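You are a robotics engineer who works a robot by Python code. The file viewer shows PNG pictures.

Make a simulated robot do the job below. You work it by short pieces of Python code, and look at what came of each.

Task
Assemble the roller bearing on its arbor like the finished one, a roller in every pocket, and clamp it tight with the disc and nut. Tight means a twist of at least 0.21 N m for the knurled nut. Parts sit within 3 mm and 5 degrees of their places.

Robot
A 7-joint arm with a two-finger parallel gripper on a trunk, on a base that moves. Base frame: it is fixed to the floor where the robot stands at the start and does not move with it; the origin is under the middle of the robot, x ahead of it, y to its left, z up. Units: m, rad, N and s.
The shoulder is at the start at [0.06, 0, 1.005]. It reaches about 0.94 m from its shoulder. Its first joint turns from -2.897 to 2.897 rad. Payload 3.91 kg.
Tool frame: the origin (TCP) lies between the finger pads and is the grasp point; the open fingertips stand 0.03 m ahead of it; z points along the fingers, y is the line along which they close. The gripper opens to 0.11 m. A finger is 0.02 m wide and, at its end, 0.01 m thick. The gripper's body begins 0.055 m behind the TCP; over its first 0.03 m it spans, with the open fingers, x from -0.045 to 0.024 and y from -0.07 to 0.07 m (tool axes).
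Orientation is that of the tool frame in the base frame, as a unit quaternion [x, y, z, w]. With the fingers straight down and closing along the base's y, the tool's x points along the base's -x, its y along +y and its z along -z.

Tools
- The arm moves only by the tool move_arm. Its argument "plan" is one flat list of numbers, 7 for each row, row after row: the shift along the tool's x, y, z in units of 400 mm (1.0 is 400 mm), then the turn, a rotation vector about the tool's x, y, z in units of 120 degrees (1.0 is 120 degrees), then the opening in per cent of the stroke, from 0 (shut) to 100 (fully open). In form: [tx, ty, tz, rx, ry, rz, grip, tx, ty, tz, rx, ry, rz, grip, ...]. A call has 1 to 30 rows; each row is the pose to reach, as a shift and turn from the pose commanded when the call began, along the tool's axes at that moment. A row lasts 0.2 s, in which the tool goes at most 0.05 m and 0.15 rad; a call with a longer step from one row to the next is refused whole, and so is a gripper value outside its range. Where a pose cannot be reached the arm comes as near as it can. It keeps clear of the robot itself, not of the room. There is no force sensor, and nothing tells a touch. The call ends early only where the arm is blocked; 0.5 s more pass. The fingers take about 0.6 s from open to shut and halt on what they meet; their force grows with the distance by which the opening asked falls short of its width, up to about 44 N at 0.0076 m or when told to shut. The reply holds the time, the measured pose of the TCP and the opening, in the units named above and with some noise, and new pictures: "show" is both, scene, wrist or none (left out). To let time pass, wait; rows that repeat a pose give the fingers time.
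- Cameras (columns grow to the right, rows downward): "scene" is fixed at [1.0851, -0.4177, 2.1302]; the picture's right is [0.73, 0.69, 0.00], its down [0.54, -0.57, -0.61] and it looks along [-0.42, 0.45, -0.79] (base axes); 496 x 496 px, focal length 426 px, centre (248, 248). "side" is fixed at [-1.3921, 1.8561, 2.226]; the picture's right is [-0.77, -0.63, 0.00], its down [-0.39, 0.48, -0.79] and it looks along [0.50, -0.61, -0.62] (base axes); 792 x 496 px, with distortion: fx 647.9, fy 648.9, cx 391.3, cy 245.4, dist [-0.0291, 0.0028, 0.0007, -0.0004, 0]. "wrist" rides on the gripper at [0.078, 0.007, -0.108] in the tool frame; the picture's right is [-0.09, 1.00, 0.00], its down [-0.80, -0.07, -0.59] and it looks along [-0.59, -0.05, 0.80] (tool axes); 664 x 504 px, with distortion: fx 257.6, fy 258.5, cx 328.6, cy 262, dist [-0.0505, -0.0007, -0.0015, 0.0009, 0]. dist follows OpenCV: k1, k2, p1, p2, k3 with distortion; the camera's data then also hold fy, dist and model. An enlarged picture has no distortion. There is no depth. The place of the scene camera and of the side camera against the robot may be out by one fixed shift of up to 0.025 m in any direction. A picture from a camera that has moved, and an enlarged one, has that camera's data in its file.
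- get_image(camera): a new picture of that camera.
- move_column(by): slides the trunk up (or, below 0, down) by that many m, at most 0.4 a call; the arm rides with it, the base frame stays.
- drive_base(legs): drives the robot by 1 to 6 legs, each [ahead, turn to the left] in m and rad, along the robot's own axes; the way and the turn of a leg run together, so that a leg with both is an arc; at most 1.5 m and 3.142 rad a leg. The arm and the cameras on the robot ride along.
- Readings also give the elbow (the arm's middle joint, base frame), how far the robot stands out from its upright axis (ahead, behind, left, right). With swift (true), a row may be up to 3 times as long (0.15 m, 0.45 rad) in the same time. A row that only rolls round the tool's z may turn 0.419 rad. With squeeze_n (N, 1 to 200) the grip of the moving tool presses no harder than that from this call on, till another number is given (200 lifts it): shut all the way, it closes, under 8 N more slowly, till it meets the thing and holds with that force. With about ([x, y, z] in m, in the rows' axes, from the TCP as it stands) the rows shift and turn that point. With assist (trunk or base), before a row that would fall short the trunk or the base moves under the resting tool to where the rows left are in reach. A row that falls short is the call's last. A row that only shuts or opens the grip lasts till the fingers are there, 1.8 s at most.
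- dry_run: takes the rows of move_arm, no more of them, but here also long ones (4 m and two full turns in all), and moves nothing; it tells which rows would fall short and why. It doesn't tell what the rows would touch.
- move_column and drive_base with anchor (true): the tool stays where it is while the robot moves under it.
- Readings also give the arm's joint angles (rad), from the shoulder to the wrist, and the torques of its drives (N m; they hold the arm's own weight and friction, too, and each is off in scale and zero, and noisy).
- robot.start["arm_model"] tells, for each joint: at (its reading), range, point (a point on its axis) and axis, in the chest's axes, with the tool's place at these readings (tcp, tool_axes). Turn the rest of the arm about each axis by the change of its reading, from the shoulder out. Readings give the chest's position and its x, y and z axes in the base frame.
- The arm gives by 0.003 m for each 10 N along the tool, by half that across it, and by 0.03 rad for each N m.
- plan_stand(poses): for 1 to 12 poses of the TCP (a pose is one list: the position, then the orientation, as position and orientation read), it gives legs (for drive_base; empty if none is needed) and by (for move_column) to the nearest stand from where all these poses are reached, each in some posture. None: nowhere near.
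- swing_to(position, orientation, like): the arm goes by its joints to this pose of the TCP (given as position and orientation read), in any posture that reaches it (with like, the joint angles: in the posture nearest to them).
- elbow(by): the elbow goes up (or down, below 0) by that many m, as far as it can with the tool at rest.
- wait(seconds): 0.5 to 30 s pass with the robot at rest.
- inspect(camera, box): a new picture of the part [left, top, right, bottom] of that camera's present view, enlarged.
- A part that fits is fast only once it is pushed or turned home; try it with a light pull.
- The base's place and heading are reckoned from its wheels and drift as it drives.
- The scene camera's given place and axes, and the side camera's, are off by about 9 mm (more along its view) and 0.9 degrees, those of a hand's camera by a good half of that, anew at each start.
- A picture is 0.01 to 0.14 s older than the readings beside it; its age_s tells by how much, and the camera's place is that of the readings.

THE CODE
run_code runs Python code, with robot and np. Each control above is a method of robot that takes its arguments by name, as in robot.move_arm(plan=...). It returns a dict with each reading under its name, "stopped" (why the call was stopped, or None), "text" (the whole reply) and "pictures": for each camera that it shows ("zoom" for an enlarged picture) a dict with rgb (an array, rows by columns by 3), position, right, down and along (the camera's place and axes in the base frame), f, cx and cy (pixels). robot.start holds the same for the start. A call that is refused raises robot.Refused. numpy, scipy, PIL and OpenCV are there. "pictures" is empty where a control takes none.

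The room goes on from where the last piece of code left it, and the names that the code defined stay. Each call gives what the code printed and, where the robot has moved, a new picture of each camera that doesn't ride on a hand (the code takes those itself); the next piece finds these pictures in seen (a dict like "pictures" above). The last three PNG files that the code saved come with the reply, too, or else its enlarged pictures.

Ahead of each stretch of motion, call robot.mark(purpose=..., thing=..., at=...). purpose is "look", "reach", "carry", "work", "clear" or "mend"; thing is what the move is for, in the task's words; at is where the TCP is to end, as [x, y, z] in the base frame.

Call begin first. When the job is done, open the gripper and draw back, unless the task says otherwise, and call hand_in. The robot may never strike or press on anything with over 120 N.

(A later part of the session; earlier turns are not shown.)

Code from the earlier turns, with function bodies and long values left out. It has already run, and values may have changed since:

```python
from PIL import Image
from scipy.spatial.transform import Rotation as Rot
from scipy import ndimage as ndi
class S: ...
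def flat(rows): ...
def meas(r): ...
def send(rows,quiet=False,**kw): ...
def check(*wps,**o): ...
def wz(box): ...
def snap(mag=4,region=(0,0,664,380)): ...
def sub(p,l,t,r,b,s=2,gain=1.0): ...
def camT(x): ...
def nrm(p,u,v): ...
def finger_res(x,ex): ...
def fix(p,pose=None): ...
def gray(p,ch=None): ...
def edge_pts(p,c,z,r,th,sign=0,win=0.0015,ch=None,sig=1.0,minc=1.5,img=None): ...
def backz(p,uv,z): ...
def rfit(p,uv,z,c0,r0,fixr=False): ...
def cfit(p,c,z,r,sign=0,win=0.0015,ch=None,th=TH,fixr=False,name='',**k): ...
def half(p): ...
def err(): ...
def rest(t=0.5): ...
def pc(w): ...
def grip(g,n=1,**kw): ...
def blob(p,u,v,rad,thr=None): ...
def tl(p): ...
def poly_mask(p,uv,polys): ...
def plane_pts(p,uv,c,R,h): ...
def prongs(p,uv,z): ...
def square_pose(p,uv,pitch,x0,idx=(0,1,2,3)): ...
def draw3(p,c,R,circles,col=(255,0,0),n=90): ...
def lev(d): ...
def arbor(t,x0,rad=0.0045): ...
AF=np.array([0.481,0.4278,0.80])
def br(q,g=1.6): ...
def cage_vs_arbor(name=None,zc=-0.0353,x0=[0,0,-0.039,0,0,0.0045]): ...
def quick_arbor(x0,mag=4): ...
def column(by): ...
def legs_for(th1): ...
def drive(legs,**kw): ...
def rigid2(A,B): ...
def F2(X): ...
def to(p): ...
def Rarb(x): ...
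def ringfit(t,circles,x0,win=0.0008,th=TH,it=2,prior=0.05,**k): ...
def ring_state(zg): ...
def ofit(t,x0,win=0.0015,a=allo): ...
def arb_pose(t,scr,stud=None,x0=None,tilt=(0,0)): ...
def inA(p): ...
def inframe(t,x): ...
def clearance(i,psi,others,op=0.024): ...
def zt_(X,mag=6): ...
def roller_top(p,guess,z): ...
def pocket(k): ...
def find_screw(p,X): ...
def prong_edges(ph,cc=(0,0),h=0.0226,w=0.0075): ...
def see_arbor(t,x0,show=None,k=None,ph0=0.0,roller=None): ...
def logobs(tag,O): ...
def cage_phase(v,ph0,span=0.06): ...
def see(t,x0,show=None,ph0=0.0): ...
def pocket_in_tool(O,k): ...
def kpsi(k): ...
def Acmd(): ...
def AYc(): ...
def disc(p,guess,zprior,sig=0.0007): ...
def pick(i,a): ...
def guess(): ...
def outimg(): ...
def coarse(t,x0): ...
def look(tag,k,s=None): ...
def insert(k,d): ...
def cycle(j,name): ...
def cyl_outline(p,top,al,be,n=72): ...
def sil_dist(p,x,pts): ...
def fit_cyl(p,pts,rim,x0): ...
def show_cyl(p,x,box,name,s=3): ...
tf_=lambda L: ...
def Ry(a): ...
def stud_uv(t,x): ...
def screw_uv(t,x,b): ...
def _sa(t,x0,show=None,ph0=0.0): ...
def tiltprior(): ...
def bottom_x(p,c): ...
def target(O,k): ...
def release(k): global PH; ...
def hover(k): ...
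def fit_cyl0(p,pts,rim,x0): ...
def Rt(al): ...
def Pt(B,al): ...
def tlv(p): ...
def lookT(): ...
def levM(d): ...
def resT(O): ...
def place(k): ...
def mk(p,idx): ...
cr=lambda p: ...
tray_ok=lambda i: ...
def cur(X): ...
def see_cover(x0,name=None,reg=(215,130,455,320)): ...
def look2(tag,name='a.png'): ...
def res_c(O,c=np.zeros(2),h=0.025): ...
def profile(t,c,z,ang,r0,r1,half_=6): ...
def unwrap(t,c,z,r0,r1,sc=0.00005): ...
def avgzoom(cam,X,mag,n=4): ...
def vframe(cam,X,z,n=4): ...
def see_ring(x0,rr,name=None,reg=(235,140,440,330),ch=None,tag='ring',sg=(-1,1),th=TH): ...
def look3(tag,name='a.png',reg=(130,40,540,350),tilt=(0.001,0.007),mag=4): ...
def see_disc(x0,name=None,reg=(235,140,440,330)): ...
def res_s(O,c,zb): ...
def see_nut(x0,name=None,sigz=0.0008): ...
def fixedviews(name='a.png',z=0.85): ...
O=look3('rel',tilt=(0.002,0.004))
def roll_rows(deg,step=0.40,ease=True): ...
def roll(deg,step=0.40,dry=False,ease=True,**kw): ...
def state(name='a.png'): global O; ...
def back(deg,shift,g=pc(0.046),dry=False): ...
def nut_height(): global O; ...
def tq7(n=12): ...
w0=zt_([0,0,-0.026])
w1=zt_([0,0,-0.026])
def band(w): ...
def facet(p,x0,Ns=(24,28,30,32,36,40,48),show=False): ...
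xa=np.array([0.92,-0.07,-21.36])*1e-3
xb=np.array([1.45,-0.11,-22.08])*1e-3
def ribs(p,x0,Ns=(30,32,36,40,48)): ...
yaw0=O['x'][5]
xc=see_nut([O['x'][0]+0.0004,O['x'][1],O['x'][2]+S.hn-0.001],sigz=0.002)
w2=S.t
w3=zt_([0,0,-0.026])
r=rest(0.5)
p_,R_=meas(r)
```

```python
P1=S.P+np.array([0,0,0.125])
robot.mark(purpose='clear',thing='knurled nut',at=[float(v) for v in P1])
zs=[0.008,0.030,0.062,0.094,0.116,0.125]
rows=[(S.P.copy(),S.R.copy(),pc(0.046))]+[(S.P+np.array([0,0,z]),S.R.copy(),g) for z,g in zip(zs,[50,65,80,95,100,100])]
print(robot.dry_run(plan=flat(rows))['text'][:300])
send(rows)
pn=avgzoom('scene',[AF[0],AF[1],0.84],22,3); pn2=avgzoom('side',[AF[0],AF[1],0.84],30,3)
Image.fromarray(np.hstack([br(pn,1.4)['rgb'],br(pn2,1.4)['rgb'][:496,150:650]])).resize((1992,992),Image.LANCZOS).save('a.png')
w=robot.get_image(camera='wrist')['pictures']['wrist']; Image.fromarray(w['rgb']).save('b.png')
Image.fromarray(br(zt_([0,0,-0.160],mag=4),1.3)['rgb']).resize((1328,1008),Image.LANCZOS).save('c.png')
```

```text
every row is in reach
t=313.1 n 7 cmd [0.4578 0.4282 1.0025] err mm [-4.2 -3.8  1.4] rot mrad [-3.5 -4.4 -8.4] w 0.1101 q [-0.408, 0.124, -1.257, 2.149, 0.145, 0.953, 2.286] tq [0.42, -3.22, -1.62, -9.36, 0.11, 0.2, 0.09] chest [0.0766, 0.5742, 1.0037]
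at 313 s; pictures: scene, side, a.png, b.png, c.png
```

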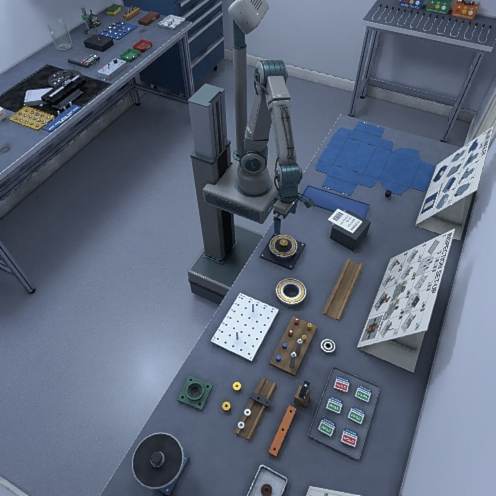

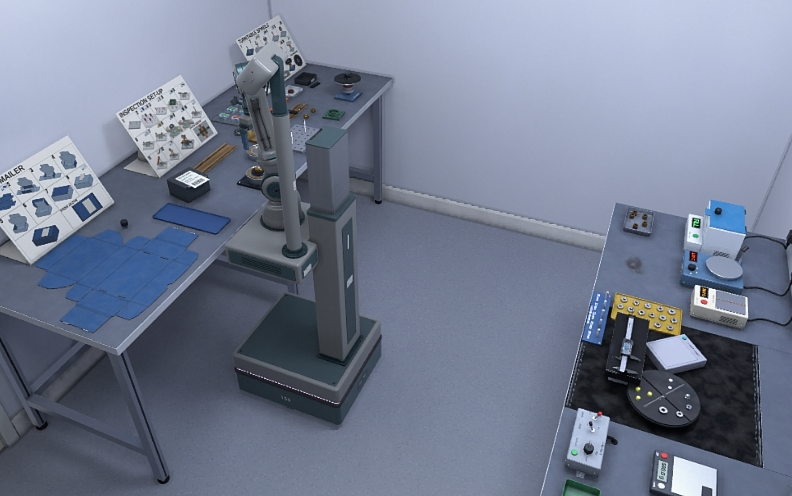

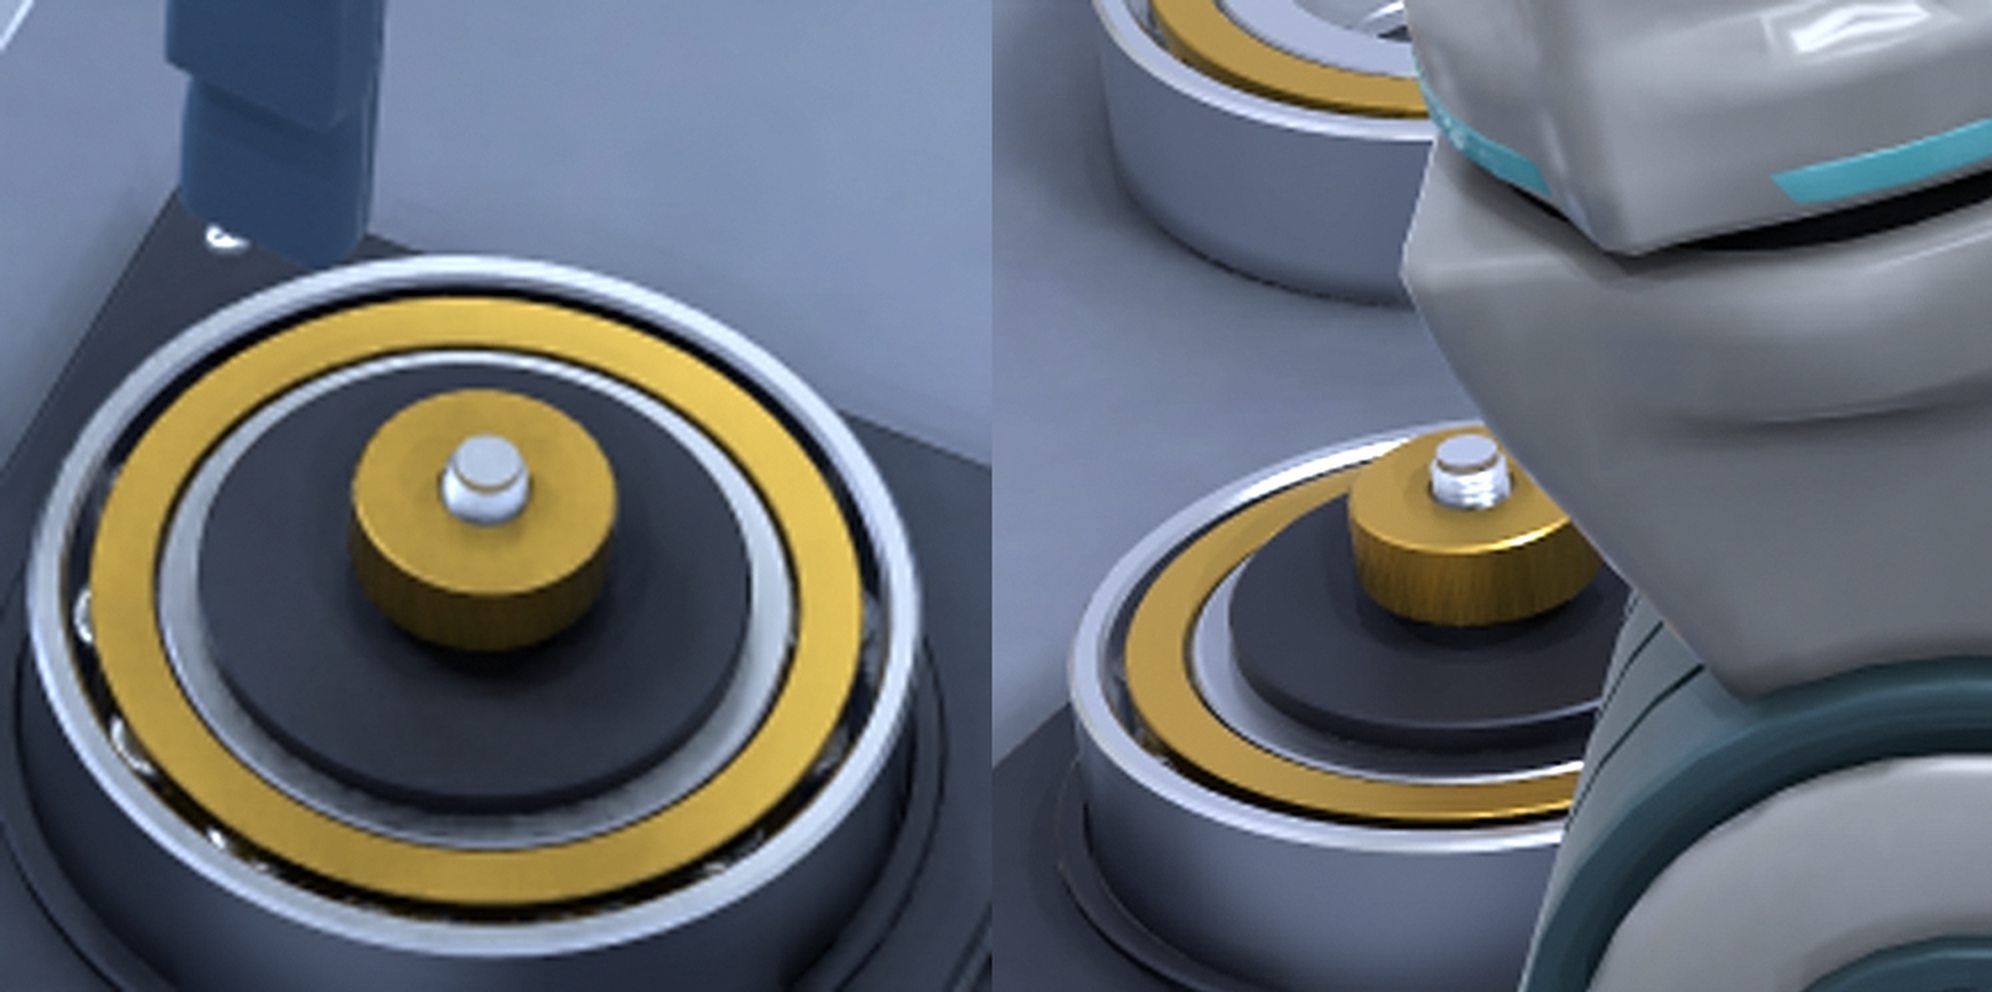

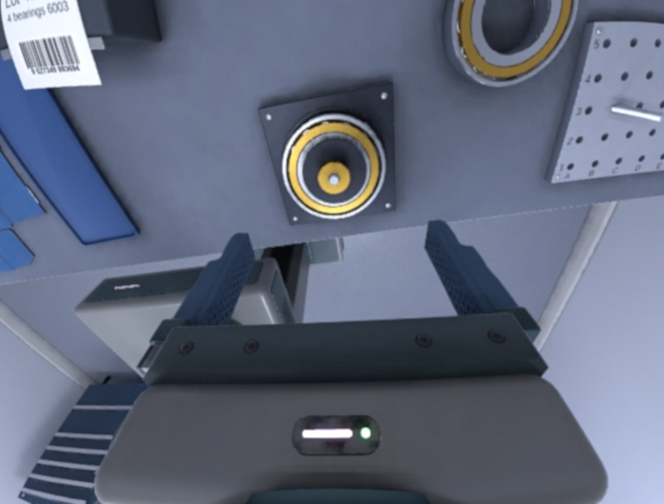

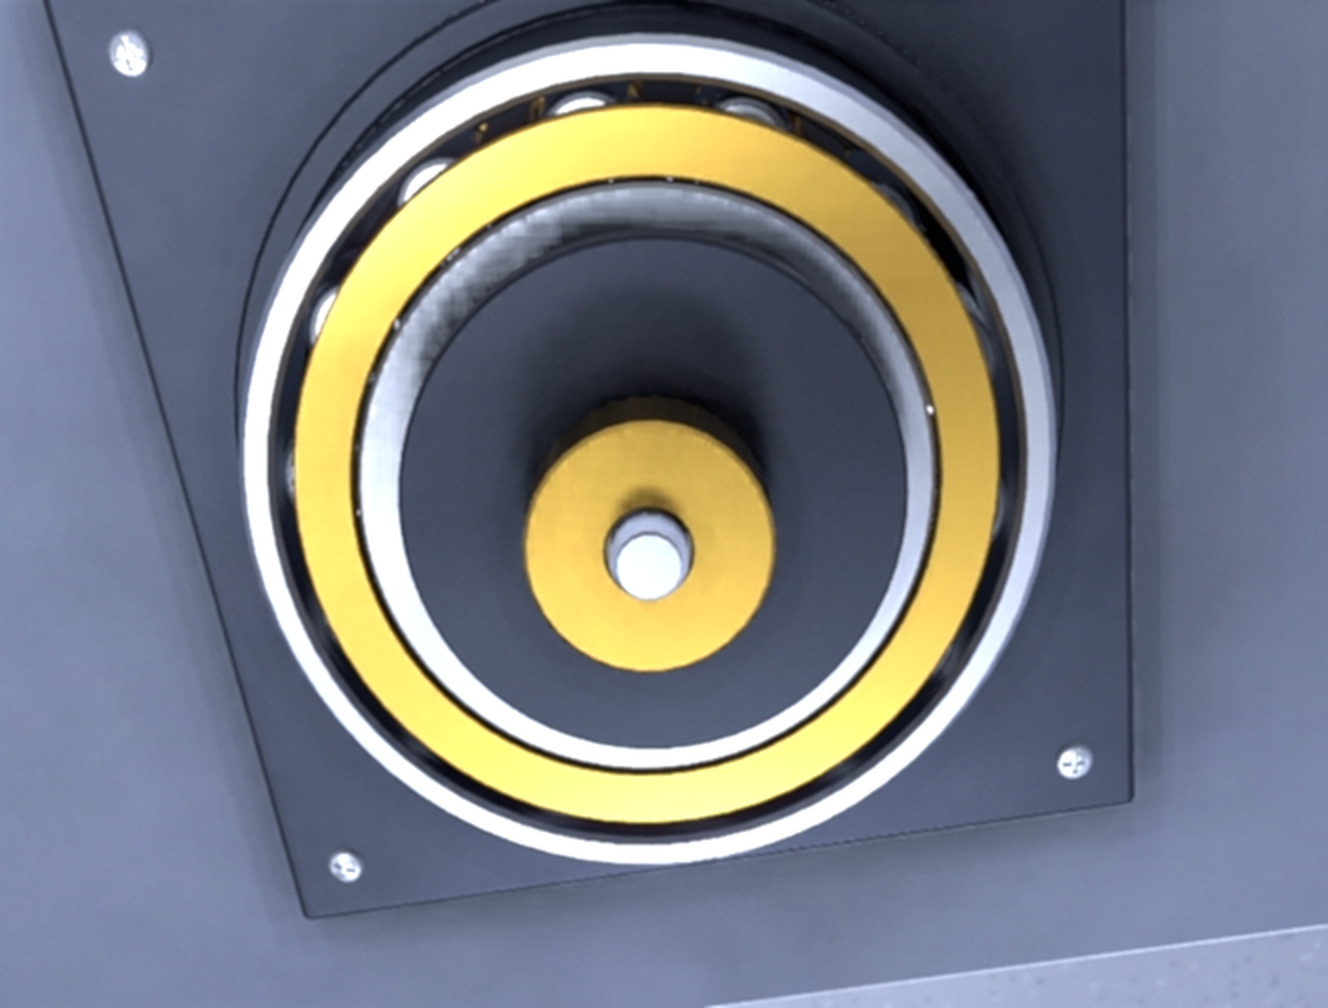

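```python
a0=robot.start['pictures']['scene']['rgb']; a1=robot.get_image(camera='scene')['pictures']['scene']['rgb']
d=np.abs(ndi.gaussian_filter(a0.astype(float),(1,1,0))/a0.mean()-ndi.gaussian_filter(a1.astype(float),(1,1,0))/a1.mean()).max(2)
D=np.clip(d*400,0,255).astype(np.uint8)
Image.fromarray(np.hstack([a0,a1,np.dstack([D]*3)])).resize((1984,661),Image.LANCZOS).save('a.png')
b0=robot.start['pictures'].get('side')
if b0 is not None:
    b1=robot.get_image(camera='side')['pictures']['side']['rgb']
    Image.fromarray(np.hstack([b0['rgb'],b1])).save('b.png')
```

```text
at 313 s; pictures: a.png, b.png
```

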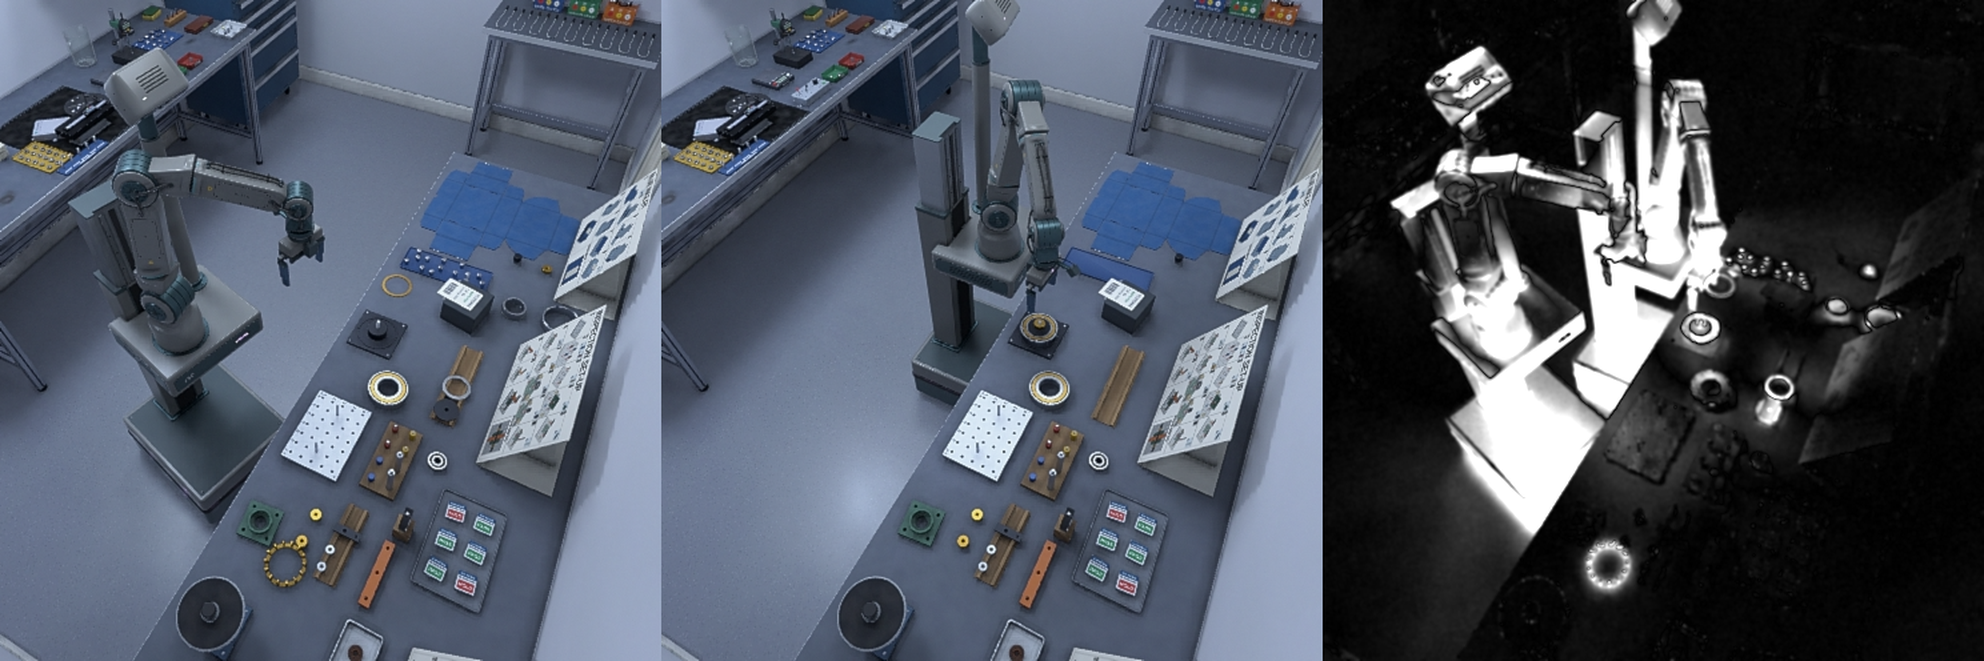

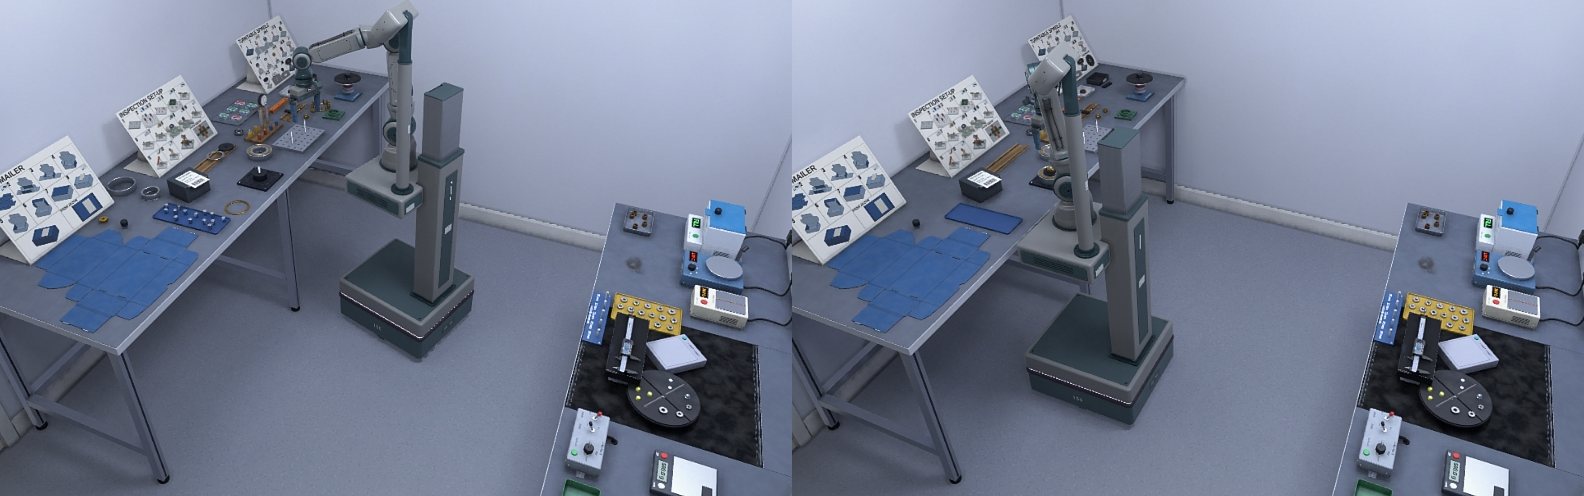

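Request:
hand_in()

```text
Handed in.
```

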